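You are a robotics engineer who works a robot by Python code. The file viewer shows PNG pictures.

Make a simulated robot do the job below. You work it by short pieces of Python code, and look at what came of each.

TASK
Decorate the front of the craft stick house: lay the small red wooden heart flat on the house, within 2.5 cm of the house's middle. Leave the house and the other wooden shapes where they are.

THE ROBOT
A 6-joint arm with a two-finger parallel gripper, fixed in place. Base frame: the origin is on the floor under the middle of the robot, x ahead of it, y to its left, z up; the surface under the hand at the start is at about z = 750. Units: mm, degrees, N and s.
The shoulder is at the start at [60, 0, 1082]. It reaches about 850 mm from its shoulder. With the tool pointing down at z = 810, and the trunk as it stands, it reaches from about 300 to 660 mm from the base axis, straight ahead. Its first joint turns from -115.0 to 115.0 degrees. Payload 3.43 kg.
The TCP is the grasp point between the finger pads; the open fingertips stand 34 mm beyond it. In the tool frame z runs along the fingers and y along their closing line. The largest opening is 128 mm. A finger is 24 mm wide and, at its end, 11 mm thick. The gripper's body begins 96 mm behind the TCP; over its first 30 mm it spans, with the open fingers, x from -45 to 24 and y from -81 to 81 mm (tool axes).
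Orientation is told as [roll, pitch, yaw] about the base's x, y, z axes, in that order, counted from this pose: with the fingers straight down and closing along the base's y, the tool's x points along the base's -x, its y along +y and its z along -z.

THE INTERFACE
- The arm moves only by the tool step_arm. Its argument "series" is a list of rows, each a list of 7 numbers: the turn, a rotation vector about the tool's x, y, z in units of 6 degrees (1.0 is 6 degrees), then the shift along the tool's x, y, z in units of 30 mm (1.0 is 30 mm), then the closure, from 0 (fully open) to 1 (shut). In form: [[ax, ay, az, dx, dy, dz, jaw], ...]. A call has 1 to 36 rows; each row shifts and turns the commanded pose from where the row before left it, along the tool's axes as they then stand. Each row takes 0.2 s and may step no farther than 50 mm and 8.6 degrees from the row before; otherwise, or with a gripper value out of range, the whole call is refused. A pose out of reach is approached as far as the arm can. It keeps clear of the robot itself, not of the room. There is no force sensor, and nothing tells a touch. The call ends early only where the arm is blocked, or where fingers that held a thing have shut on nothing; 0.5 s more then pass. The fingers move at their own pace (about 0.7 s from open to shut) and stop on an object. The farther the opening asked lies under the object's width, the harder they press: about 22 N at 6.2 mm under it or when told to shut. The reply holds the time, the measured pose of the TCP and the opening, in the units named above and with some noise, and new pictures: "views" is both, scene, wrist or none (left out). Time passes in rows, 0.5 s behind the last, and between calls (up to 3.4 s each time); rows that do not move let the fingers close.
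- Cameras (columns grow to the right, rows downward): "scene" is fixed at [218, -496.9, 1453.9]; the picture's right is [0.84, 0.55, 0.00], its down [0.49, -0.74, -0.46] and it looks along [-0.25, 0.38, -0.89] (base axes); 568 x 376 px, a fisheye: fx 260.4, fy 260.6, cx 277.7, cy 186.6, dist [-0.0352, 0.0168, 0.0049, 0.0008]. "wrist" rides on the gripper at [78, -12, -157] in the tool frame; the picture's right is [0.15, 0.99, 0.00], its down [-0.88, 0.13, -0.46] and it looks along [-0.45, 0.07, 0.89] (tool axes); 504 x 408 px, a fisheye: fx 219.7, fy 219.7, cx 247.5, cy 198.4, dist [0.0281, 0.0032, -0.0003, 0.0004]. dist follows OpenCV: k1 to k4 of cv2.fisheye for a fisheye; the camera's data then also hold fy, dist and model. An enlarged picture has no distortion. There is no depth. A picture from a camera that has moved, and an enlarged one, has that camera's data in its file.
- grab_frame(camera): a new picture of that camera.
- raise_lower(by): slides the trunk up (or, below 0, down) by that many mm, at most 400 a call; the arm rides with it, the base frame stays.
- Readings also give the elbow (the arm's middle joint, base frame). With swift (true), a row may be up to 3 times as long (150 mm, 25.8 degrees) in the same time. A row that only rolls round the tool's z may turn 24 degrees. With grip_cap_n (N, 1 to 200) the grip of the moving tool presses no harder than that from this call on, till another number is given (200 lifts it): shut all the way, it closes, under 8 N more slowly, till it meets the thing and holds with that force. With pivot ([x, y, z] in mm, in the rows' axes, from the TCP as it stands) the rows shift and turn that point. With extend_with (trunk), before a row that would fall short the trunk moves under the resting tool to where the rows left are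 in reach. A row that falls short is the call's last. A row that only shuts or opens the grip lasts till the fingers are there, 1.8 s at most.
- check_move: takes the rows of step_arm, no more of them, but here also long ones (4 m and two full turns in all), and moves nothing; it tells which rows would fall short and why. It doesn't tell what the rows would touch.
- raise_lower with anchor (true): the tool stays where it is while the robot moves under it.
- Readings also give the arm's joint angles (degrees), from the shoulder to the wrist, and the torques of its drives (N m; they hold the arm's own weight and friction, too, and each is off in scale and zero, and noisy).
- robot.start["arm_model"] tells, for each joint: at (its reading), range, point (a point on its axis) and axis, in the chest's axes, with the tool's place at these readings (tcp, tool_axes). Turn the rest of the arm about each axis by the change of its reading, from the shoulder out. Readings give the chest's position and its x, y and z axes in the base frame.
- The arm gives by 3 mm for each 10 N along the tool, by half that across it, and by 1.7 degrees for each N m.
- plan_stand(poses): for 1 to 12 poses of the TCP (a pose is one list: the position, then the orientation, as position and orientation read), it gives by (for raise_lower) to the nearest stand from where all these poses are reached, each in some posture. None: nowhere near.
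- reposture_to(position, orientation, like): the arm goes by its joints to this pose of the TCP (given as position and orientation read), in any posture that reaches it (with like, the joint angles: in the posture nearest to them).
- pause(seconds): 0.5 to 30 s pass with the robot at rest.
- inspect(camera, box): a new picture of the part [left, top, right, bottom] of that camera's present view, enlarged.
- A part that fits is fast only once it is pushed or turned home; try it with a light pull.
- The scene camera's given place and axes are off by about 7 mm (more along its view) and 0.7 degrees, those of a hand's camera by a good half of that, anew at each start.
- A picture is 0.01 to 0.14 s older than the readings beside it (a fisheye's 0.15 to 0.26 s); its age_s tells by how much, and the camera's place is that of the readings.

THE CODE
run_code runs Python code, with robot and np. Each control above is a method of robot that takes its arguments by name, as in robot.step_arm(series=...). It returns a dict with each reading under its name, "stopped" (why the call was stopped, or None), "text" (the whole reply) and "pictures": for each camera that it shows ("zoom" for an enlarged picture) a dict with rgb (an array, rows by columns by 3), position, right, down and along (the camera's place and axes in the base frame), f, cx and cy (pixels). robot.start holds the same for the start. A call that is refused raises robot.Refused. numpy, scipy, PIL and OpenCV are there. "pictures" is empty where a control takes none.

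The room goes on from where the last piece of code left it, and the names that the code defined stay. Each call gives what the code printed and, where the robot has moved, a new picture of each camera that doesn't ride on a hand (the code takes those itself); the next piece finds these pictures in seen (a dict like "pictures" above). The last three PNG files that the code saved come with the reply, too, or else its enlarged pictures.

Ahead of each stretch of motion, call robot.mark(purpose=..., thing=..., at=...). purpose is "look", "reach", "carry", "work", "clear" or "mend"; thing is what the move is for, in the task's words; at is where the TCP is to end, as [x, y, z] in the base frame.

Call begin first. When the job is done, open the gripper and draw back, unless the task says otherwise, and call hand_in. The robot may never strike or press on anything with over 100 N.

Request:
begin()

```text
The code runs in /workdir/runs/start0.
t: 0.0
position: [440.2, -36.5, 1035.3]
orientation: [0.0, 0.0, 0.1]
opening: 127.9
joint angles: [5.4, 10.6, 0.0, 101.5, 0.0, 67.9, -5.4]
joint torques: [0.62, -7.07, -0.13, -5.5, -0.09, 0.0, -0.01]
elbow: [150.5, -9.3, 1366.1]
trunk travel left (down, up): [-762.0, 228.0]
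chest position: [-0.5, 0.2, 1082.0]
chest axes: [[1.0, 0.0, 0.0], [0.0, 1.0, 0.0], [0.0, 0.0, 1.0]]
at 0 s; pictures: scene
```

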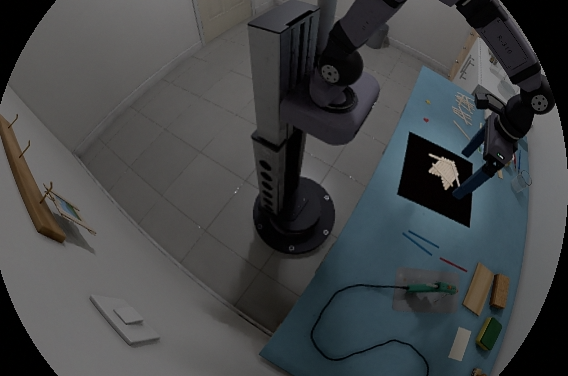

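```python
from PIL import Image
print(robot.start.keys())
print(robot.start['text'])
print(robot.start['arm_model'])
a=robot.inspect(camera='scene',box=[390,70,540,230])
Image.fromarray(a['pictures']['zoom']['rgb']).save('z1.png')
print(a['text'])
w=robot.grab_frame(camera='wrist')
print(w['text'])
print({k:v for k,v in w['pictures']['wrist'].items() if k!='rgb'})
Image.fromarray(w['pictures']['wrist']['rgb']).resize((1008,816),Image.LANCZOS).save('w1.png')
```

```text
dict_keys(['stopped', 'text', 't', 'position', 'orientation', 'opening', 'joint angles', 'joint torques', 'elbow', 'trunk travel left (down, up)', 'chest position', 'chest axes', 'pictures', 'arm_model'])
t: 0.0
position: [440.2, -36.5, 1035.3]
orientation: [0.0, 0.0, 0.1]
opening: 127.9
joint angles: [5.4, 10.6, 0.0, 101.5, 0.0, 67.9, -5.4]
joint torques: [0.62, -7.07, -0.13, -5.5, -0.09, 0.0, -0.01]
elbow: [150.5, -9.3, 1366.1]
trunk travel left (down, up): [-762.0, 228.0]
chest position: [-0.5, 0.2, 1082.0]
chest axes: [[1.0, 0.0, 0.0], [0.0, 1.0, 0.0], [0.0, 0.0, 1.0]]
{'at': [5.37, 10.58, 0.0, 101.51, -0.01, 67.91, -5.36], 'range': [[-112.0, 112.0], [-18.0, 155.0], [0.0, 0.0], [2.0, 147.0], [-164.0, 164.0], [-115.0, 115.0], [-172.0, 172.0]], 'point': [[60.0, 0.0, -100.0], [60.0, 0.0, 0.0], [76.3, -1.5, 87.6], [148.5, -8.3, 285.5], [251.1, -17.9, 281.5], [441.2, -35.8, 204.0], [441.2, -35.8, 134.0]], 'axis': [[0.0, 0.0, -1.0], [0.0935, 0.9956, 0.0], [0.0, 0.0, 0.0], [0.0935, 0.9956, 0.0], [0.9225, -0.0866, -0.3761], [0.0935, 0.9956, -0.0001], [0.0, -0.0001, -1.0]], 'slides': [False, False, False, False, False, False, False], 'tcp': [441.2, -35.8, -47.0], 'tool_axes': [[-1.0, 0.0, 0.0], [0.0, 1.0, -0.0001], [0.0, -0.0001, -1.0]]}
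1.59 times; it has an f, cx and cy of its own
taken
{'position': array([ 363.5,  -45.6, 1192.5]), 'right': array([-1.474e-01,  9.891e-01, -4.000e-04]), 'down': array([0.8806, 0.1314, 0.4555]), 'along': array([ 0.4506,  0.0667, -0.8902]), 'f': 219.7, 'cx': 247.5, 'cy': 198.4, 'fy': 219.7, 'dist': array([ 0.0281,  0.0032, -0.0003,  0.0004]), 'model': 'fisheye', 'age_s': 0.193}
at 0 s; pictures: z1.png, w1.png
```

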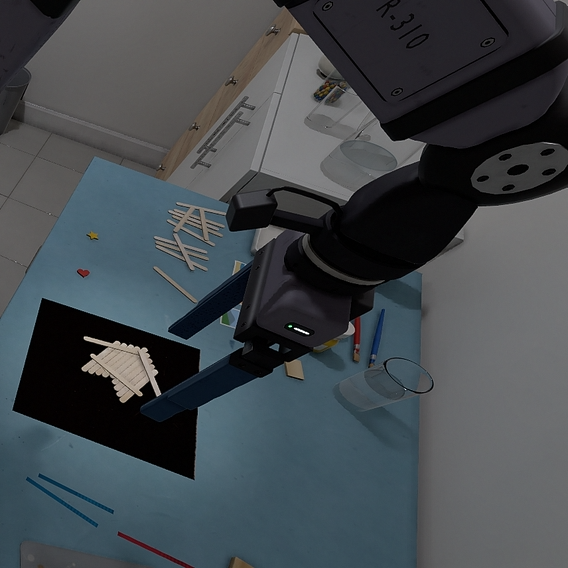

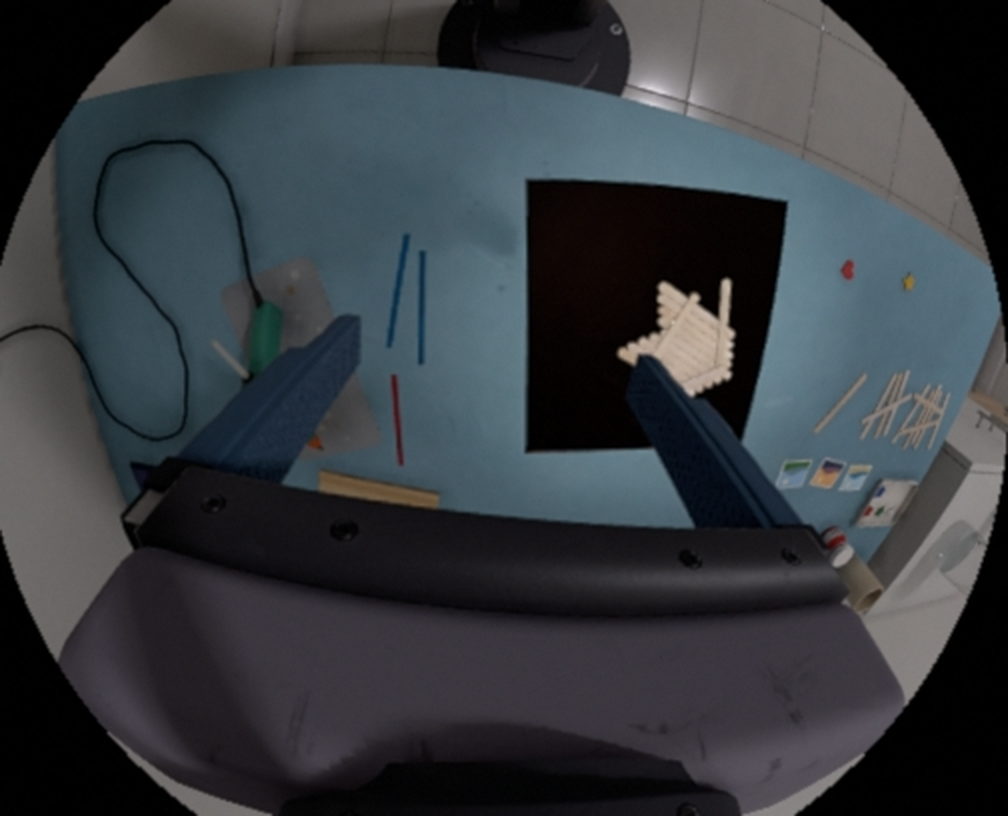

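```python
def zoom(cam,box,name):
    a=robot.inspect(camera=cam,box=box)
    p=a['pictures']['zoom']
    Image.fromarray(p['rgb']).save(name)
    print(name,a['text'],p['rgb'].shape,{k:v for k,v in p.items() if k!='rgb'})
    return p
zh=zoom('scene',[412,95,444,127],'z1.png')
zH=zoom('scene',[418,144,474,200],'z2.png')
zw=zoom('wrist',[404,111,464,171],'z3.png')
```

```text
z1.png 8.14 times; it has an f, cx and cy of its own (568, 568, 3) {'position': array([ 218. , -496.9, 1453.9]), 'right': array([0.836 , 0.5487, 0.    ]), 'down': array([ 0.4874, -0.7425, -0.4595]), 'along': array([-0.2521,  0.3841, -0.8882]), 'f': 2118.9, 'cx': -1181.8, 'cy': 1024.4, 'age_s': 0.245}
z2.png 5.96 times; it has an f, cx and cy of its own (568, 568, 3) {'position': array([ 218. , -496.9, 1453.9]), 'right': array([0.836 , 0.5487, 0.    ]), 'down': array([ 0.4874, -0.7425, -0.4595]), 'along': array([-0.2521,  0.3841, -0.8882]), 'f': 1550.8, 'cx': -938.8, 'cy': 396.1, 'age_s': 0.245}
z3.png 3.34 times; it has an f, cx and cy of its own (504, 504, 3) {'position': array([ 363.5,  -45.6, 1192.5]), 'right': array([-1.474e-01,  9.891e-01, -4.000e-04]), 'down': array([0.8806, 0.1314, 0.4555]), 'along': array([ 0.4506,  0.0667, -0.8902]), 'f': 732.7, 'cx': -623.3, 'cy': 533.9, 'age_s': 0.193}
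at 0 s; pictures: z1.png, z2.png, z3.png
```

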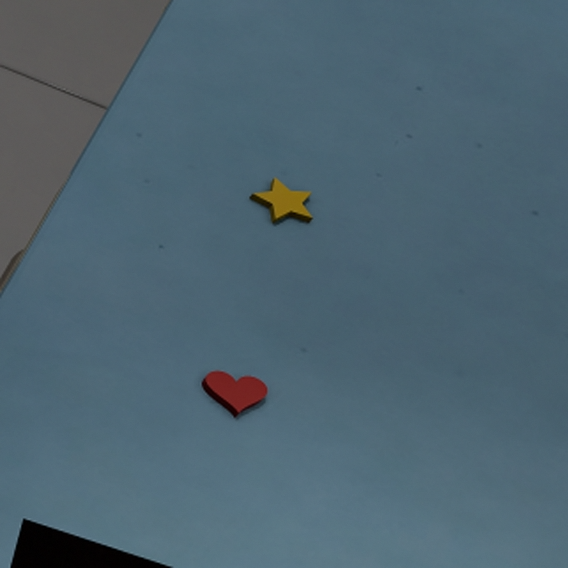

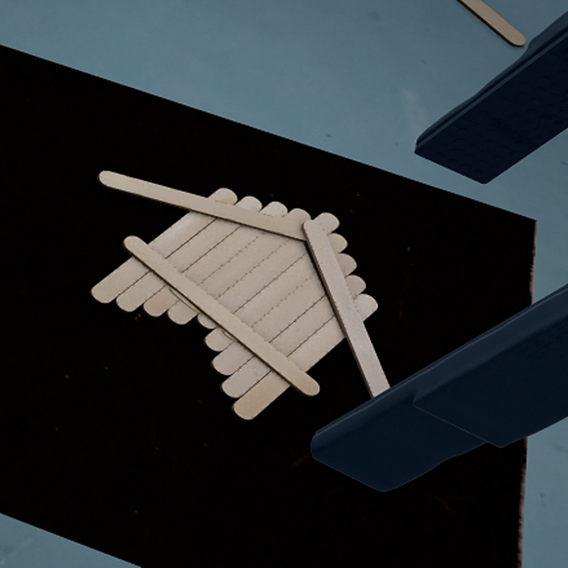

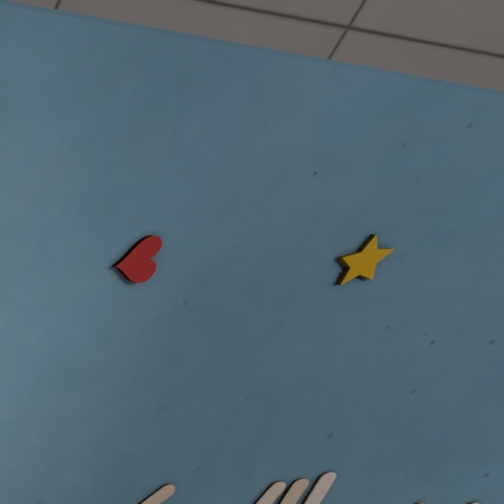

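```python
import cv2
def ray(p,u,v):
    if 'dist' in p and p.get('model')=='fisheye':
        K=np.array([[p['f'],0,p['cx']],[0,p.get('fy',p['f']),p['cy']],[0,0,1.]])
        x,y=cv2.fisheye.undistortPoints(np.array([[[u,v]]],float),K,np.array(p['dist'],float))[0,0]
    else:
        x=(u-p['cx'])/p['f'];y=(v-p['cy'])/p['f']
    d=x*np.array(p['right'])+y*np.array(p['down'])+np.array(p['along'])
    return np.array(p['position'],float),d/np.linalg.norm(d)
def onz(p,u,v,z):
    o,d=ray(p,u,v);return o+d*(z-o[2])/d[2]
def tri(*rs):
    A=np.zeros((3,3));b=np.zeros(3)
    for o,d in rs:
        M=np.eye(3)-np.outer(d,d);A+=M;b+=M@o
    X=np.linalg.solve(A,b)
    return X,[np.linalg.norm(np.cross(X-o,d)) for o,d in rs]
def proj(p,X):
    X=np.asarray(X,float)-p['position']
    c=np.stack([X@p['right'],X@p['down'],X@p['along']],-1)
    x=c[...,0]/c[...,2];y=c[...,1]/c[...,2]
    if p.get('model')=='fisheye':
        r=np.hypot(x,y)+1e-12;t=np.arctan(r);k=p['dist']
        td=t*(1+k[0]*t**2+k[1]*t**4+k[2]*t**6+k[3]*t**8);x=x*td/r;y=y*td/r
    return np.stack([p['cx']+p['f']*x,p['cy']+p.get('fy',p['f'])*y],-1)
def ortho(p,c,z,half,s,grid=None):
    # image up = +x, left = +y
    n=int(2*half*s)
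    j,i=np.meshgrid(np.arange(n),np.arange(n))
    X=np.stack([c[0]+half-i/s,c[1]+half-j/s,np.full(i.shape,z)],-1)
    uv=proj(p,X).astype(np.float32)
    im=cv2.remap(p['rgb'],uv[...,0],uv[...,1],cv2.INTER_CUBIC)
    if grid:
        for x in np.arange(np.ceil((c[0]-half)/grid)*grid,c[0]+half,grid):
            r=int((c[0]+half-x)*s);cv2.line(im,(0,r),(12,r),(0,255,0),1);cv2.putText(im,'%d'%x,(14,r+4),0,0.4,(0,255,0))
        for y in np.arange(np.ceil((c[1]-half)/grid)*grid,c[1]+half,grid):
            r=int((c[1]+half-y)*s);cv2.line(im,(r,0),(r,12),(0,255,0),1);cv2.putText(im,'%d'%y,(r-10,24),0,0.4,(0,255,0))
    return im
print('heart',tri(ray(zh,236,391),ray(zw,141,260)), onz(zh,236,391,754),onz(zw,141,260,754))
print('heart tip',tri(ray(zh,237,413),ray(zw,115,266)))
print('star',tri(ray(zh,284,200),ray(zw,366,259)))
print('speck',tri(ray(zh,303.5,350),ray(zw,185.5,302.5)))
print('speck',tri(ray(zh,161,246.5),ray(zw,315,173.5)))
zW=zoom('wrist',[300,130,380,210],'z3.png')
print(onz(zH,260,300,755))
```

```text
heart (array([352.55766519, 314.64251063, 828.01937962]), [np.float64(0.25280739354620463), np.float64(0.25280739354609894)]) [368.62394687 410.27250824 754.        ] [350.13061252 388.1236231  754.        ]
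heart tip (array([356.77872778, 306.67023566, 825.42861064]), [np.float64(0.27291621890809825), np.float64(0.27291621890813456)])
star (array([336.20499727, 402.32935585, 844.50408308]), [np.float64(3.0455222462328515), np.float64(3.0455222462328213)])
speck (array([366.73877233, 338.43280511, 837.04933943]), [np.float64(0.19535357731934472), np.float64(0.19535357731961533)])
speck (array([305.38381657, 376.01332695, 825.44871695]), [np.float64(2.917477848973609), np.float64(2.917477848973423)])
z3.png 4.98 times; it has an f, cx and cy of its own (504, 504, 3) {'position': array([ 363.5,  -45.6, 1192.5]), 'right': array([-1.474e-01,  9.891e-01, -4.000e-04]), 'down': array([0.8806, 0.1314, 0.4555]), 'along': array([ 0.4506,  0.0667, -0.8902]), 'f': 1095.0, 'cx': -266.8, 'cy': 418.2, 'age_s': 0.193}
[513.86057688 197.56287487 755.        ]
at 0 s; pictures: z3.png
```

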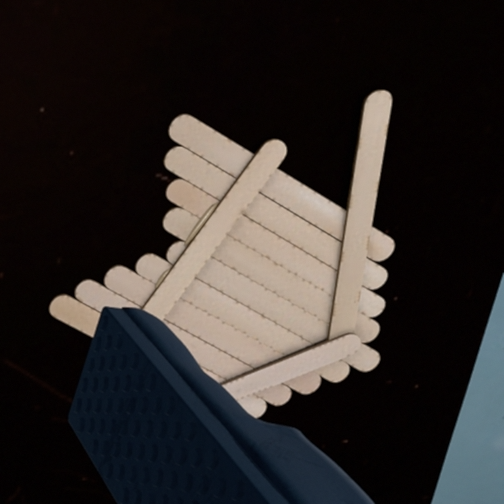

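```python
zS=zoom('scene',[385,120,485,280],'z1.png')
zS2=zoom('wrist',[180,80,400,240],'z2.png')
c=onz(zW,270,280,755);print(c)
a=ortho(zW,c,755,100,3,20);c2=onz(zH,260,290,755);b=ortho(zH,c2,755,100,3,20)
h1=ortho(zw,onz(zw,141,260,754),754,30,10,10);h2=ortho(zh,onz(zh,236,391,754),754,30,10,10)
Image.fromarray(np.vstack([np.hstack([a,b]),np.hstack([h1,h2])])).save('o.png')
```

```text
z1.png 2.57 times; it has an f, cx and cy of its own (568, 568, 3) {'position': array([ 218. , -496.9, 1453.9]), 'right': array([0.836 , 0.5487, 0.    ]), 'down': array([ 0.4874, -0.7425, -0.4595]), 'along': array([-0.2521,  0.3841, -0.8882]), 'f': 668.8, 'cx': -236.9, 'cy': 231.7, 'age_s': 0.245}
z2.png 1.81 times; it has an f, cx and cy of its own (504, 504, 3) {'position': array([ 363.5,  -45.6, 1192.5]), 'right': array([-1.474e-01,  9.891e-01, -4.000e-04]), 'down': array([0.8806, 0.1314, 0.4555]), 'along': array([ 0.4506,  0.0667, -0.8902]), 'f': 398.4, 'cx': 138.7, 'cy': 348.5, 'age_s': 0.193}
[486.827126   201.33176608 755.        ]
at 0 s; pictures: z1.png, z2.png, o.png
```

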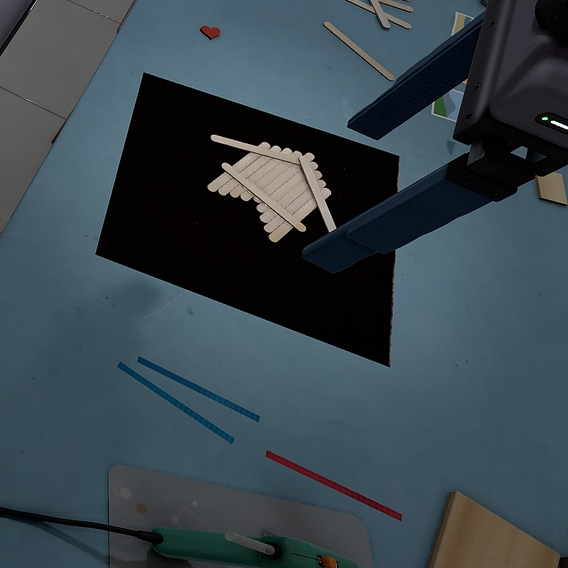

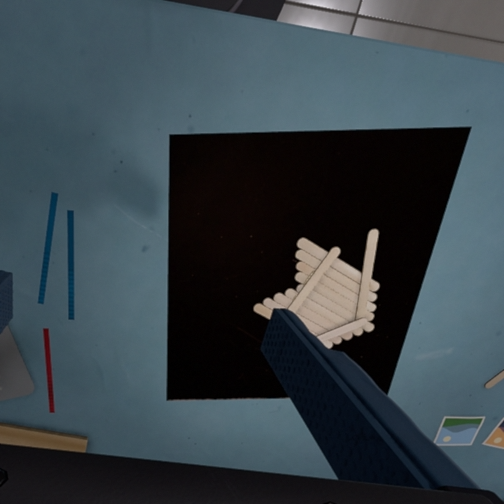

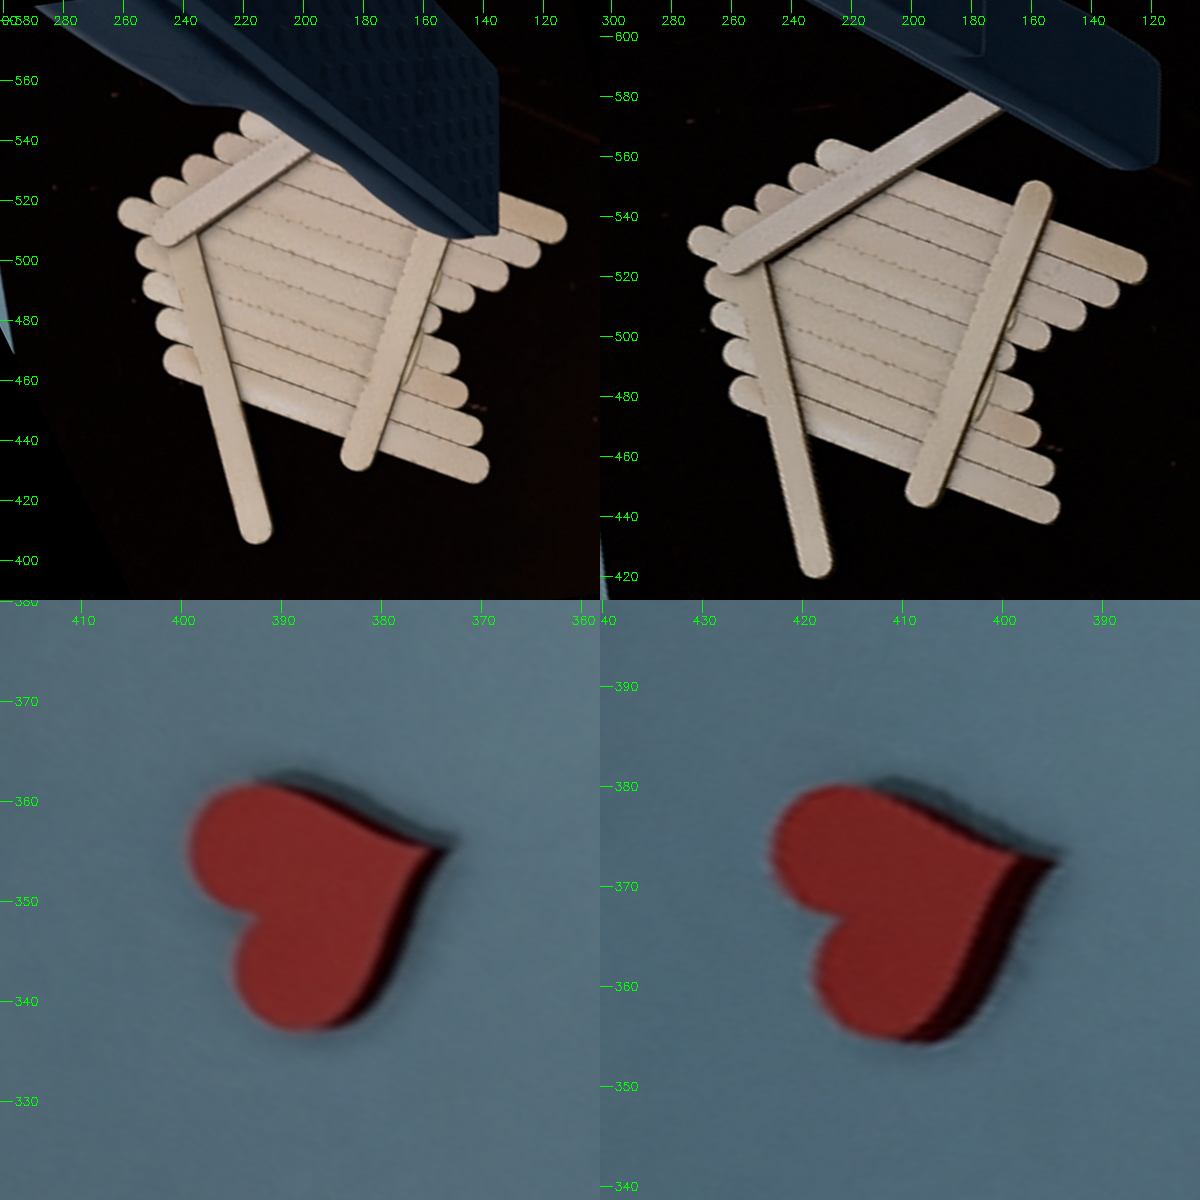

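```python
from scipy.spatial.transform import Rotation as Rot
R0=np.diag([-1.,1,-1])
def Rof(o): return Rot.from_euler('xyz',o,degrees=True).as_matrix()@R0
for n,a,b in [('mat1',(96.5,254.5),(169.5,134.5)),('mat2',(143.5,72.5),(471,127)),('mat3',(390,366.5),(167,400)),('red1',(267,453),(46,328)),('red2',(401,518),(52,412)),('b1',(119,364),(55,193)),('b2',(259,419),(71.5,320))]:
    print(n,tri(ray(zS,*a),ray(zS2,*b)),onz(zS,*a,750).round(1),onz(zS2,*b,750).round(1))
fL0=zoom('wrist',[150,145,200,195],'z1.png')
fR0=zoom('wrist',[300,165,350,215],'z2.png')
P0=np.array(robot.start['position']);O0=robot.start['orientation']
for s,p in((-1,fL0),(1,fR0)):
    for x in(-12,12):
        for y in (64,75):
            print(x,s*y,proj(p,P0+Rof(O0)@np.array([x,s*y,34])).round(1))
```

```text
mat1 (array([352.83913243, -19.40895935, 772.40776186]), [np.float64(1.970855741031718), np.float64(1.970855741031769)]) [359.2  -4.5 750. ] [350.3 -17.3 750. ]
mat2 (array([308.03991902, 234.47966591, 801.28749519]), [np.float64(0.09143272419027036), np.float64(0.09143272419035559)]) [315.1 292.1 750. ] [300.9 271.1 750. ]
mat3 (array([662.83108256,  36.629663  , 752.08021742]), [np.float64(4.880057567342262), np.float64(4.880057567342349)]) [670.   40.5 750. ] [658.4  36.3 750. ]
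red1 (array([ 576.51248468, -127.25477412,  756.11780547]), [np.float64(2.7346801036086865), np.float64(2.7346801036085444)]) [ 582.8 -123.5  750. ] [ 576.4 -128.   750. ]
red2 (array([ 704.70498685, -114.86381922,  749.02646317]), [np.float64(2.576231293394289), np.float64(2.5762312933942964)]) [ 707.2 -114.4  750. ] [ 700.7 -114.7  750. ]
b1 (array([ 420.45277448, -123.33917715,  763.15406554]), [np.float64(1.5544222313012346), np.float64(1.5544222313011296)]) [ 425.9 -116.4  750. ] [ 420.6 -125.3  750. ]
b2 (array([560.99264683, -97.61080865, 756.716294  ]), [np.float64(2.4618880302878816), np.float64(2.4618880302878003)]) [567.1 -93.3 750. ] [561.3 -98.1 750. ]
z1.png 8.56 times; it has an f, cx and cy of its own (504, 504, 3) {'position': array([ 363.5,  -45.6, 1192.5]), 'right': array([-1.474e-01,  9.891e-01, -4.000e-04]), 'down': array([0.8806, 0.1314, 0.4555]), 'along': array([ 0.4506,  0.0667, -0.8902]), 'f': 1880.1, 'cx': 911.3, 'cy': 515.1, 'age_s': 0.193}
z2.png 8.56 times; it has an f, cx and cy of its own (504, 504, 3) {'position': array([ 363.5,  -45.6, 1192.5]), 'right': array([-1.474e-01,  9.891e-01, -4.000e-04]), 'down': array([0.8806, 0.1314, 0.4555]), 'along': array([ 0.4506,  0.0667, -0.8902]), 'f': 1880.1, 'cx': -450.5, 'cy': 330.1, 'age_s': 0.193}
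-12 -64 [298.8 368.6]
-12 -75 [197.2 355. ]
12 -64 [298.5 157.5]
12 -75 [191.3 142.4]
-12 64 [ 68.4 334.7]
-12 75 [161.5 347.1]
12 64 [128.1 140.3]
12 75 [225.9 154.1]
at 0 s; pictures: z1.png, z2.png
```

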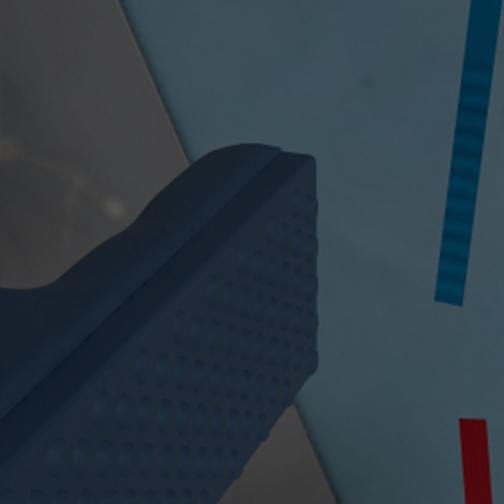

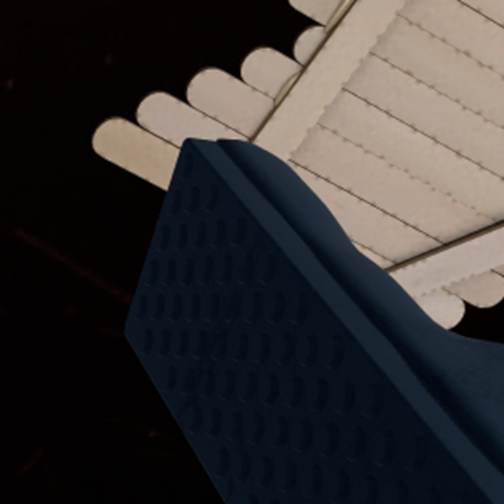

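```python
def zq(cam,box):
    return robot.inspect(camera=cam,box=box)['pictures']['zoom']
S0={'P':P0,'O':O0,'pics':[zw,zW,zq('wrist',[400,175,470,235]),zq('wrist',[370,80,430,140]),zq('wrist',[410,120,440,150]),zq('wrist',[235,70,295,130])]}
cmdP=P0.copy();cmdR=Rof([0,0,0.05]);cmdJ=0.0
def plan(pts,yaw,jaw,n,jspan=(0,1),ease=True):
    # smooth bezier path from commanded pose via control points
    ctrl=[cmdP]+[np.array(p,float) for p in pts]
    Rt=Rof([0,0,yaw]);rv=Rot.from_matrix(cmdR.T@Rt).as_rotvec()
    rows=[];P=cmdP.copy();R=cmdR.copy()
    for i in range(1,n+1):
        t=i/n;s=(3*t*t-2*t**3) if ease else t
        q=[c.copy() for c in ctrl]
        while len(q)>1:q=[a*(1-s)+b*s for a,b in zip(q,q[1:])]
        Rn=cmdR@Rot.from_rotvec(rv*s).as_matrix()
        js=np.clip((t-jspan[0])/(jspan[1]-jspan[0]),0,1)
        rows.append([*map(float,np.degrees(Rot.from_matrix(R.T@Rn).as_rotvec())/6),*map(float,R.T@(q[0]-P)/30),float(cmdJ+(jaw-cmdJ)*js)])
        P=q[0];R=Rn
    return rows,P,R,jaw
def go(pl,**k):
    global cmdP,cmdR,cmdJ
    r=robot.step_arm(series=pl[0],**k)
    cmdP,cmdR,cmdJ=pl[1:]
    print(r['text'],'\nstopped',r['stopped'],'cmd',cmdP.round(1))
    return r
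pl=plan([[375,290,1000],[351,385,860]],20.7,1-42/128,16)
print(max(np.linalg.norm(r[3:6])*30 for r in pl[0]))
ck=robot.check_move(series=pl[0]);print(ck['text'])
```

```text
46.70514131447681
every row is in reach
at 0 s; pictures: scene, 013_zoom.png, 014_zoom.png, 015_zoom.png
```

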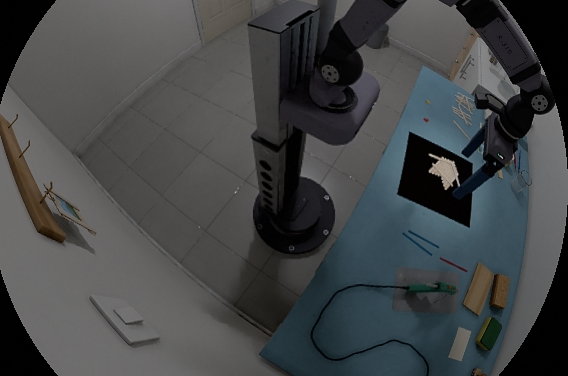

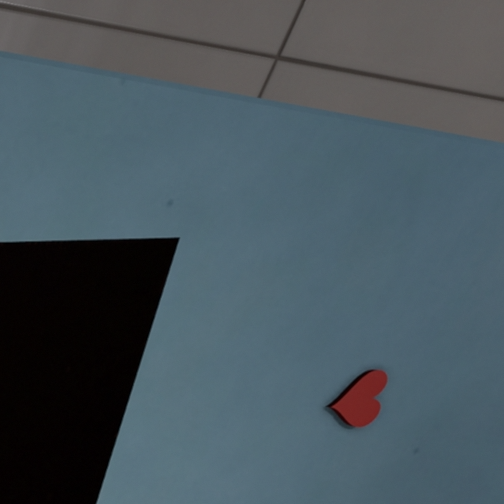

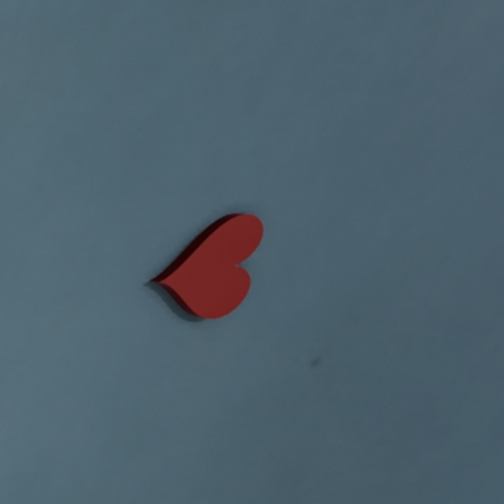

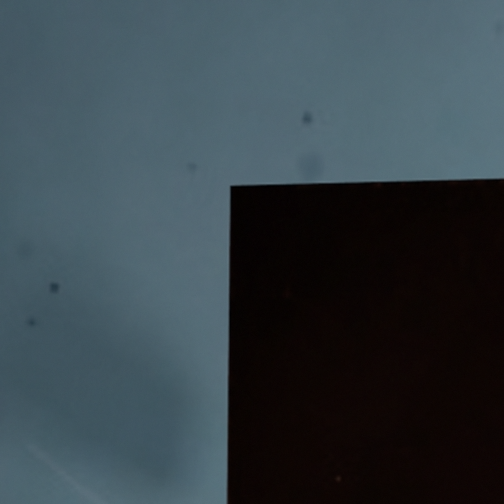

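```python
robot.mark(purpose='reach',thing='small red wooden heart',at=[351,385,785])
r1=go(pl,views='wrist')
Image.fromarray(r1['pictures']['wrist']['rgb']).resize((1008,816),Image.LANCZOS).save('w1.png')
A1=zq('wrist',[200,115,300,215]);Image.fromarray(A1['rgb']).resize((1008,1008),Image.LANCZOS).save('z1.png')
```

```text
t: 3.6
position: [352.2, 386.0, 860.2]
orientation: [0.0, 0.1, 20.7]
opening: 42.2
joint angles: [-52.8, 42.8, 0.0, 86.6, 0.1, 50.7, 32.2]
joint torques: [0.75, -11.12, -0.25, -4.66, -0.13, -0.03, -0.02]
elbow: [197.5, 179.8, 1275.1]
joints allow a turn about the tool's z of: [140.0, -200.0]
trunk travel left (down, up): [-762.0, 228.0]
chest position: [-0.4, 0.3, 1082.0]
chest axes: [[1.0, 0.0, -0.0001], [0.0, 1.0, -0.0001], [0.0001, 0.0001, 1.0]] 
stopped None cmd [351. 385. 860.]
at 4 s; pictures: scene, w1.png, z1.png
```

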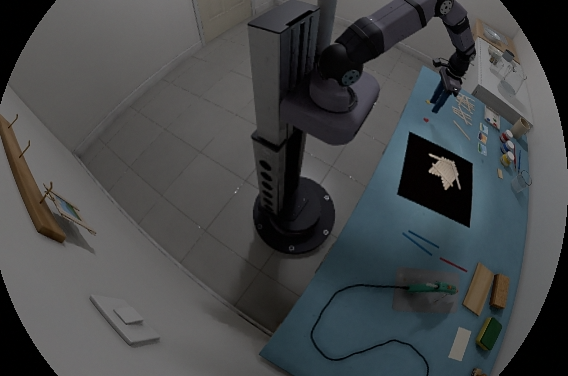

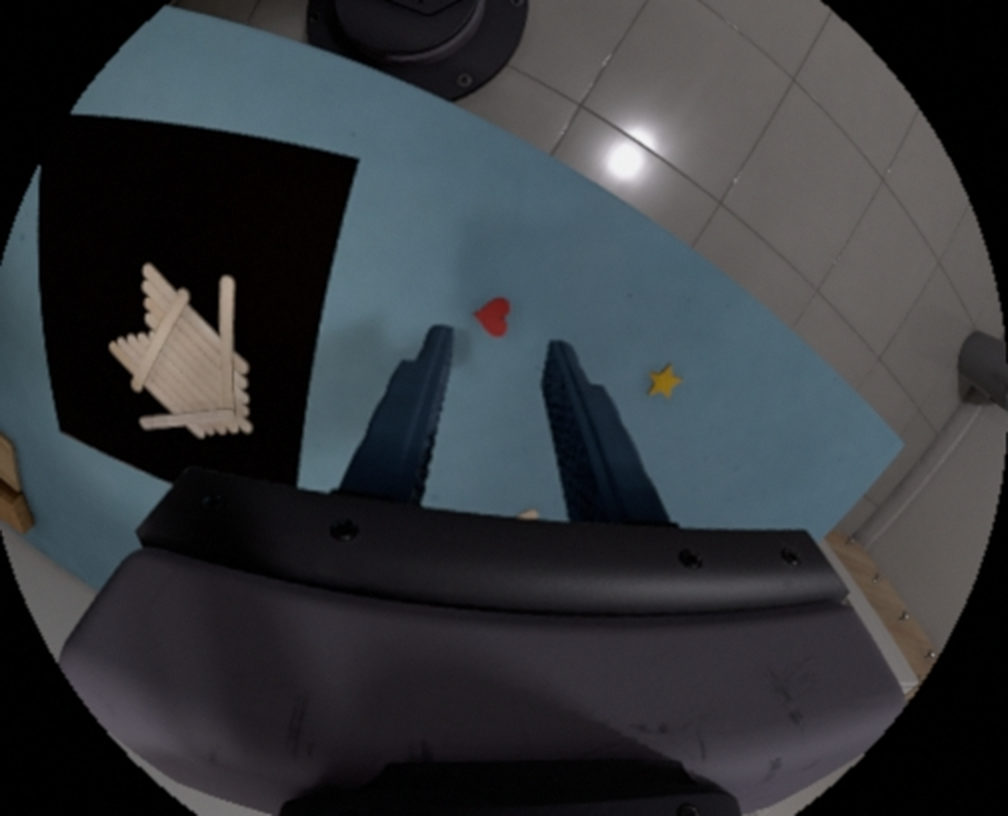

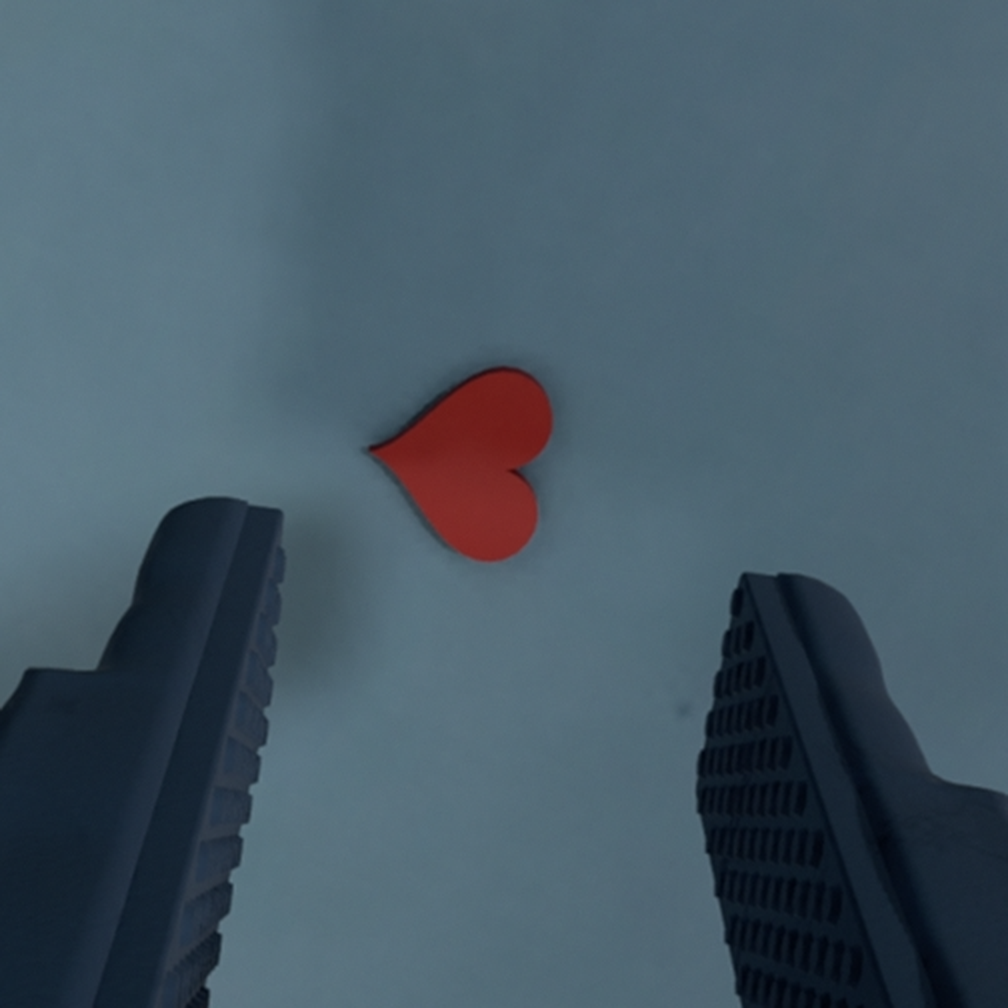

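```python
P1=np.array(r1['position']);O1=r1['orientation']
A2=zq('wrist',[50,125,140,225]);A3=zq('wrist',[160,55,200,95]);A4=zq('wrist',[300,140,365,205]);A5=zq('wrist',[215,140,290,215])
Hs=zq('scene',[420,145,472,197])
Image.fromarray(np.vstack([np.hstack([A2['rgb'],A3['rgb']]),np.hstack([A4['rgb'],A5['rgb']])])).save('z1.png')
Image.fromarray(np.vstack([np.hstack([zW['rgb'],S0['pics'][3]['rgb']]),np.hstack([zw['rgb'],S0['pics'][4]['rgb']])])).save('z2.png')
Image.fromarray(np.hstack([ortho(A2,[490,195],754,105,3,20),ortho(Hs,[505,208],754,105,3,20)])).save('o.png')
for p in (r1['pictures']['wrist'],A1,A2,A3,A4,A5):print(p['position'],p['right'],p['along'])
```

```text
[ 284.2  347.5 1018. ] [-0.4837  0.8753  0.0009] [ 0.3969  0.2203 -0.8911]
[ 284.2  347.5 1018. ] [-0.4837  0.8753  0.0009] [ 0.3969  0.2203 -0.8911]
[ 284.2  347.5 1018. ] [-0.4837  0.8753  0.0009] [ 0.3969  0.2203 -0.8911]
[ 284.2  347.5 1018. ] [-0.4837  0.8753  0.0009] [ 0.3969  0.2203 -0.8911]
[ 284.2  347.5 1018. ] [-0.4837  0.8753  0.0009] [ 0.3969  0.2203 -0.8911]
[ 284.2  347.5 1018. ] [-0.4837  0.8753  0.0009] [ 0.3969  0.2203 -0.8911]
at 4 s; pictures: z1.png, z2.png, o.png
```

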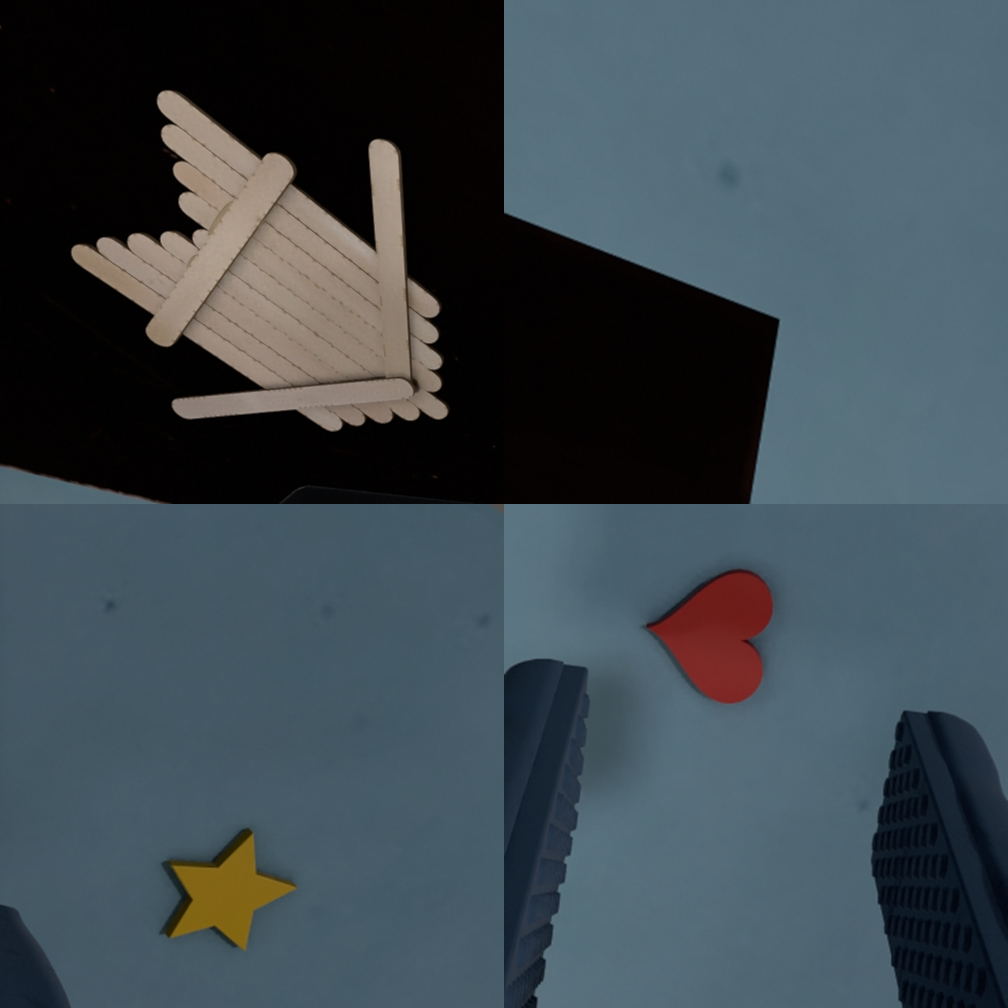

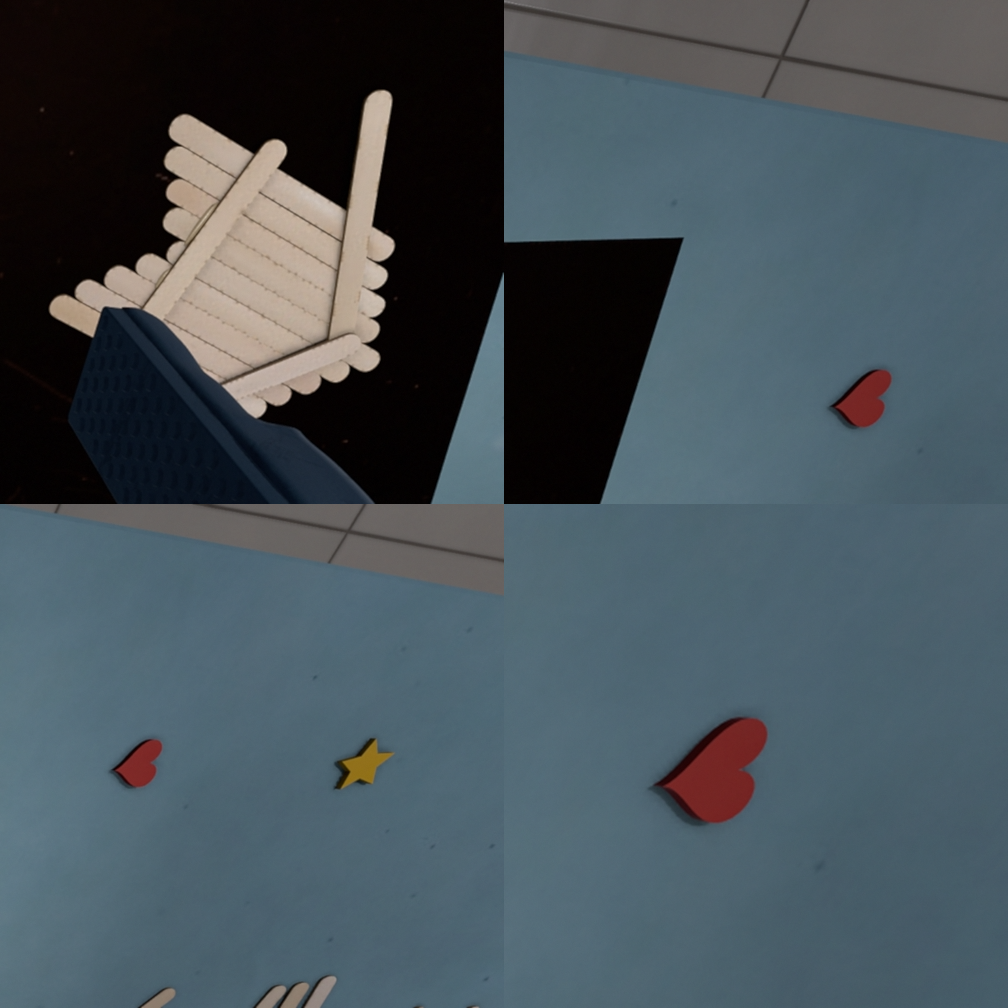

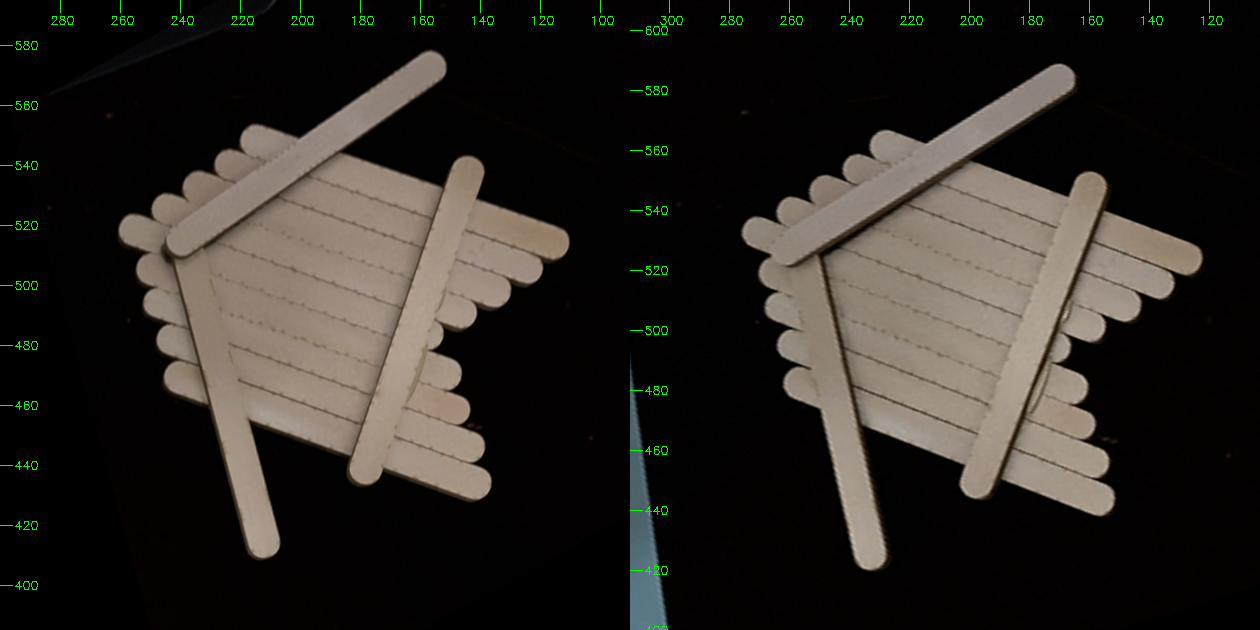

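```python
from scipy.optimize import least_squares
p3,p4=S0['pics'][3],S0['pics'][4]
poses=[(P0,O0),(P1,O1)]
pts={ # name:(level,[(pose,pic,u,v)])
'mat':('m',[(0,p3,179.5,237.5),(1,A3,275.5,319.5)]),
'a':('t',[(0,p3,170,203),(1,A3,225,175)]),
'b':('t',[(0,p4,315.5,362),(1,A5,359.5,302)]),
'c':('t',[(0,zw,315,173.5),(1,A4,110.5,101.5)]),
'd':('t',[(0,zw,404,144.5),(1,A4,327,107)]),
'e':('t',[(0,zw,469,126),(1,A4,484,116)]),
'notch':('h',[(0,p4,235,265),(1,A5,239,136)]),
'tip':('h',[(0,p4,159.5,281.5),(1,A5,143,124)]),
's1':('h',[(0,zw,395,249.5),(1,A4,297,382.5)]),
's2':('h',[(0,zw,373,279.5),(1,A4,245.5,446.5)]),
'ms':('m',[(0,zW,42,110),(1,A2,52.5,90.5)]),
}
fing=[(0,fL0,316,156,1,-1,127.9),(0,fR0,186,138,1,1,127.9),(0,fR0,125,331,-1,1,127.9),(1,A5,84,164,1,-1,42.1),(1,A5,401,207.5,1,1,42.1)]
def corr(p,x,dp=None):
    M=np.stack([p['right'],p['down'],p['along']],1)
    q=dict(p);q['position']=p['position']+M@x[:3]
    M=M@Rot.from_rotvec(np.radians(x[3:6])).as_matrix()
    if dp is not None:
        q['position']=q['position']+dp[:3];M=Rot.from_rotvec(np.radians(dp[3:])).as_matrix()@M
    q['right'],q['down'],q['along']=M.T
    return q
def BA(usef=True):
    names=list(pts);lv=sorted({pts[n][0] for n in names});nP=len(poses)
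    x0=np.r_[np.zeros(6),0.8,12,34,[752.]*len(lv),np.zeros(6*nP),np.concatenate([onz(*pts[n][1][-1][1:],752)[:2] for n in names])]
    o1=9+len(lv);o2=o1+6*nP
    def f(x):
        r=[x[:3]/3,x[3:6]/0.35,[(x[6]-0.8)/0.7,(x[7]-12)/0.5,(x[8]-34)/0.4]]
        for k in range(nP):r+=[x[o1+6*k:o1+6*k+3]/0.25,x[o1+6*k+3:o1+6*k+6]/0.05]
        for i,n in enumerate(names):
            X=np.r_[x[o2+2*i:o2+2*i+2],x[9+lv.index(pts[n][0])]]
            for k,p,u,v in pts[n][1]:r.append((proj(corr(p,x,x[o1+6*k:o1+6*k+6]),X)-[u,v])/1.0)
        if usef:
            for k,p,u,v,sx,sy,op in fing:
                X=poses[k][0]+Rof(poses[k][1])@np.array([sx*x[7],sy*(op/2+x[6]),x[8]])
                r.append((proj(corr(p,x),X)-[u,v])/2)
        return np.concatenate(r)
    s=least_squares(f,x0);sd=np.sqrt(np.diag(np.linalg.inv(s.jac.T@s.jac)));x=s.x
    print('cost',s.cost,'cam',x[:6].round(2),sd[:6].round(2),'fing',x[6:9].round(2))
    print({l:(round(x[9+i],2),round(sd[9+i],2)) for i,l in enumerate(lv)})
    print({n:x[o2+2*i:o2+2*i+2].round(1).tolist() for i,n in enumerate(names)})
    return x
BA(False);xc=BA(True)
```

```text
cost 488.9258144337439 cam [ 2.87 -5.84 -2.99 -0.72 -0.64  0.3 ] [2.78 2.95 2.99 0.19 0.11 0.16] fing [ 0.8 12.  34. ]
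{'h': (np.float64(756.54), np.float64(3.15)), 'm': (np.float64(749.81), np.float64(3.16)), 't': (np.float64(752.71), np.float64(3.16))}
{'mat': [298.9, 266.1], 'a': [287.1, 256.2], 'b': [368.5, 426.2], 'c': [297.1, 451.8], 'd': [278.7, 488.3], 'e': [266.2, 515.4], 'notch': [349.0, 387.2], 'tip': [355.4, 370.4], 's1': [325.8, 518.5], 's2': [342.3, 518.7], 'ms': [440.0, 93.1]}
cost 565.7677341185038 cam [-0.7  -1.99  2.63 -0.61 -0.74  0.43] [0.31 0.64 1.02 0.17 0.08 0.08] fing [ 1.36 11.95 33.95]
{'h': (np.float64(751.55), np.float64(1.21)), 'm': (np.float64(745.15), np.float64(1.23)), 't': (np.float64(747.77), np.float64(1.24))}
{'mat': [305.3, 264.9], 'a': [293.4, 254.9], 'b': [375.7, 425.6], 'c': [304.1, 451.5], 'd': [285.6, 488.3], 'e': [273.1, 515.6], 'notch': [356.0, 386.5], 'tip': [362.4, 369.6], 's1': [333.0, 518.5], 's2': [349.7, 518.7], 'ms': [446.5, 90.7]}
at 4 s; pictures: none, as the robot has not moved
```

```python
for n,(l,ob) in pts.items():
    X,e=tri(*[ray(*o[1:]) for o in ob]);print(n,X.round(1),np.round(e,2),[onz(*o[1:],750).round(1)[:2] for o in ob])
for k,p,u,v,sx,sy,op in fing:
    o,d=ray(p,u,v);R=Rof(poses[k][1]);o=R.T@(o-poses[k][0]);d=R.T@d
    print(op,sx,sy,(o+d*(34-o[2])/d[2]).round(2),o.round(1))
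```

```text
mat [302.  268.5 754.4] [1.11 1.11] [array([300.3, 271.5]), array([303.4, 267.5])]
a [290.5 257.8 754.3] [1.1 1.1] [array([288.7, 260.6]), array([291.7, 256.6])]
b [368.5 426.7 756. ] [0.88 0.88] [array([367.8, 432.5]), array([371.3, 428.9])]
c [297.4 451.6 756.1] [1.07 1.07] [array([295.5, 458. ]), array([298.8, 454.4])]
d [278.5 487.2 756.7] [1.29 1.29] [array([276. , 494.9]), array([279.6, 491.2])]
e [265.7 514.2 756.4] [1.15 1.15] [array([263.2, 522.1]), array([266.4, 518.7])]
notch [349.8 388.8 758.1] [0.98 0.98] [array([348.6, 396.3]), array([352.8, 390.4])]
tip [356.3 372.  758.3] [1.02 1.02] [array([355.2, 379.4]), array([359.7, 373.1])]
s1 [325.1 517.3 760.6] [0.52 0.52] [array([323.7, 530.7]), array([327.3, 524.6])]
s2 [341.2 517.4 760.7] [0.73 0.73] [array([340.1, 530.7]), array([344.3, 524.9])]
ms [443.9  94.2 745.4] [10.2 10.2] [array([433.5,  88.5]), array([451.8,  99.6])]
127.9 1 -1 [ 12.41 -62.22  34.  ] [  76.7   -9.  -157.2]
127.9 1 1 [13.16 70.13 34.  ] [  76.7   -9.  -157.2]
127.9 -1 1 [-10.61  70.26  34.  ] [  76.7   -9.  -157.2]
42.1 1 -1 [ 13.34 -21.35  34.  ] [  77.5  -12.  -157.7]
42.1 1 1 [13.38 23.58 34.  ] [  77.5  -12.  -157.7]
at 4 s; pictures: none, as the robot has not moved
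```

```python
pts.pop('ms')
def Mof(p):return np.stack([p['right'],p['down'],p['along']],1)
Mt=Rot.from_matrix([Rof([0,0,0.0]).T@Mof(zw),Rof([0,0.05,20.67]).T@Mof(A5)]);print(np.degrees((Mt[0].inv()*Mt[1]).as_rotvec()))
Mt=Mt.mean().as_matrix();ct=np.array([78,-12,-157.])
poses=[(np.array([441.0,-35.6,1035.2]),[0,0,0.02]),(np.array([352.2,386.0,860.2]),[0,0.04,20.68])]
def cam(p,P,R,x):
    q=dict(p);q['position']=P+R@(ct+x[:3]);M=R@Mt@Rot.from_rotvec(np.radians(x[3:6])).as_matrix()
    q['right'],q['down'],q['along']=M.T;return q
def BA(usef=True):
    names=list(pts);lv=sorted({pts[n][0] for n in names});nP=len(poses)
    x0=np.r_[np.zeros(6),0.8,12,34,[752.]*len(lv),np.zeros(6*nP),np.concatenate([onz(*pts[n][1][-1][1:],752)[:2] for n in names])]
    o1=9+len(lv);o2=o1+6*nP
    def PR(x):return [(poses[k][0]+x[o1+6*k:o1+6*k+3],Rot.from_rotvec(np.radians(x[o1+6*k+3:o1+6*k+6])).as_matrix()@Rof(poses[k][1])) for k in range(nP)]
    def f(x):
        r=[x[:3]/3,x[3:6]/0.35,[(x[6]-0.8)/0.7,(x[7]-12)/0.5,(x[8]-34)/0.4]]
        for k in range(nP):r+=[x[o1+6*k:o1+6*k+3]/0.4,x[o1+6*k+3:o1+6*k+6]/0.07]
        pr=PR(x)
        for i,n in enumerate(names):
            X=np.r_[x[o2+2*i:o2+2*i+2],x[9+lv.index(pts[n][0])]]
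            for k,p,u,v in pts[n][1]:r.append((proj(cam(p,*pr[k],x),X)-[u,v])/1.0)
        if usef:
            for k,p,u,v,sx,sy,op in fing:
                r.append((proj(cam(p,np.zeros(3),np.eye(3),x),np.array([sx*x[7],sy*(op/2+x[6]),x[8]]))-[u,v])/1.5)
        return np.concatenate(r)
    s=least_squares(f,x0);sd=np.sqrt(np.diag(np.linalg.inv(s.jac.T@s.jac)));x=s.x
    print('cost',s.cost,'cam',x[:6].round(2),sd[:6].round(2),'fing',x[6:9].round(2))
    print({l:(float(round(x[9+i],2)),float(round(sd[9+i],2))) for i,l in enumerate(lv)})
    print({n:x[o2+2*i:o2+2*i+2].round(1).tolist() for i,n in enumerate(names)})
    print('pose corr',x[o1:o2].reshape(-1,6).round(2),'\nlast res',s.fun[-10:].round(1))
    return x,PR(x)
BA(False);xc,pr=BA(True)
```

```text
[ 0.05109098 -0.03655893  0.22581924]
cost 3.329135919188927 cam [-0.15  0.83  0.   -0.21 -0.16  0.16] [2.96 2.79 3.   0.2  0.13 0.16] fing [ 0.8 12.  34. ]
{'h': (754.34, 3.18), 'm': (751.52, 3.19), 't': (751.44, 3.18)}
{'mat': [303.4, 268.9], 'a': [291.8, 258.1], 'b': [371.3, 429.0], 'c': [299.3, 454.3], 'd': [280.4, 490.9], 'e': [267.4, 518.1], 'notch': [352.1, 390.2], 'tip': [358.7, 373.3], 's1': [327.4, 522.2], 's2': [344.1, 522.5]}
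pose corr [[ 0.04 -0.   -0.02 -0.02 -0.01  0.04]
 [-0.04  0.    0.02  0.01  0.   -0.05]] 
last res [ 0.4 -0.4 -0.2 -1.4 -0.1  0.5 -0.4 -0.3  0.1  0.1]
cost 5.032513913558179 cam [-2.89 -0.48  3.49 -0.21 -0.17  0.25] [0.63 0.4  0.83 0.18 0.1  0.07] fing [ 0.98 11.68 33.94]
{'h': (750.18, 1.13), 'm': (747.33, 1.18), 't': (747.27, 1.16)}
{'mat': [306.3, 268.5], 'a': [294.7, 257.7], 'b': [374.6, 428.9], 'c': [302.5, 454.4], 'd': [283.5, 491.2], 'e': [270.6, 518.5], 'notch': [355.3, 390.1], 'tip': [361.8, 373.2], 's1': [330.7, 522.5], 's2': [347.5, 522.8]}
pose corr [[ 0.02 -0.   -0.01 -0.02 -0.    0.04]
 [-0.02  0.    0.01  0.01  0.   -0.04]] 
last res [ 0.3  0.1  0.   0.2 -0.1  0.1 -0.4 -0.1  0.  -0.3]
at 4 s; pictures: none, as the robot has not moved
```

```python
cmdP=np.array([352.1,386.0,860.1])
robot.mark(purpose='reach',thing='small red wooden heart',at=[357.7,383.7,783])
r2=go(plan([[357.7,383.7,825],[357.7,383.7,796]],21.0,1-34/128,6),views='none')
B1=zq('wrist',[215,140,290,215]);B2=zq('wrist',[320,160,400,240]);B3=zq('wrist',[135,40,195,100])
print(B1['position']-Rof(r2['orientation'])@ct)
Bs=zq('scene',[414,102,442,130])
Image.fromarray(np.vstack([np.hstack([B1['rgb'],B2['rgb']]),np.hstack([B3['rgb'],Bs['rgb'][:504,:504]])])).save('z1.png')
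```

```text
t: 5.3
position: [358.4, 382.6, 796.1]
orientation: [0.0, 0.2, 21.1]
opening: 35.2
joint angles: [-52.1, 50.6, 0.0, 86.1, 0.1, 43.4, 30.9]
joint torques: [0.63, -11.74, -0.15, -4.13, -0.09, -0.06, 0.01]
elbow: [214.5, 198.4, 1246.5]
joints allow a turn about the tool's z of: [140.0, -200.0]
trunk travel left (down, up): [-762.0, 228.0]
chest position: [-0.4, 0.3, 1082.0]
chest axes: [[1.0, 0.0, -0.0001], [0.0, 1.0, -0.0001], [0.0001, 0.0001, 1.0]] 
stopped None cmd [357.7 383.7 796. ]
[358.13868203 383.87773251 796.72868569]
at 5 s; pictures: scene, z1.png
```

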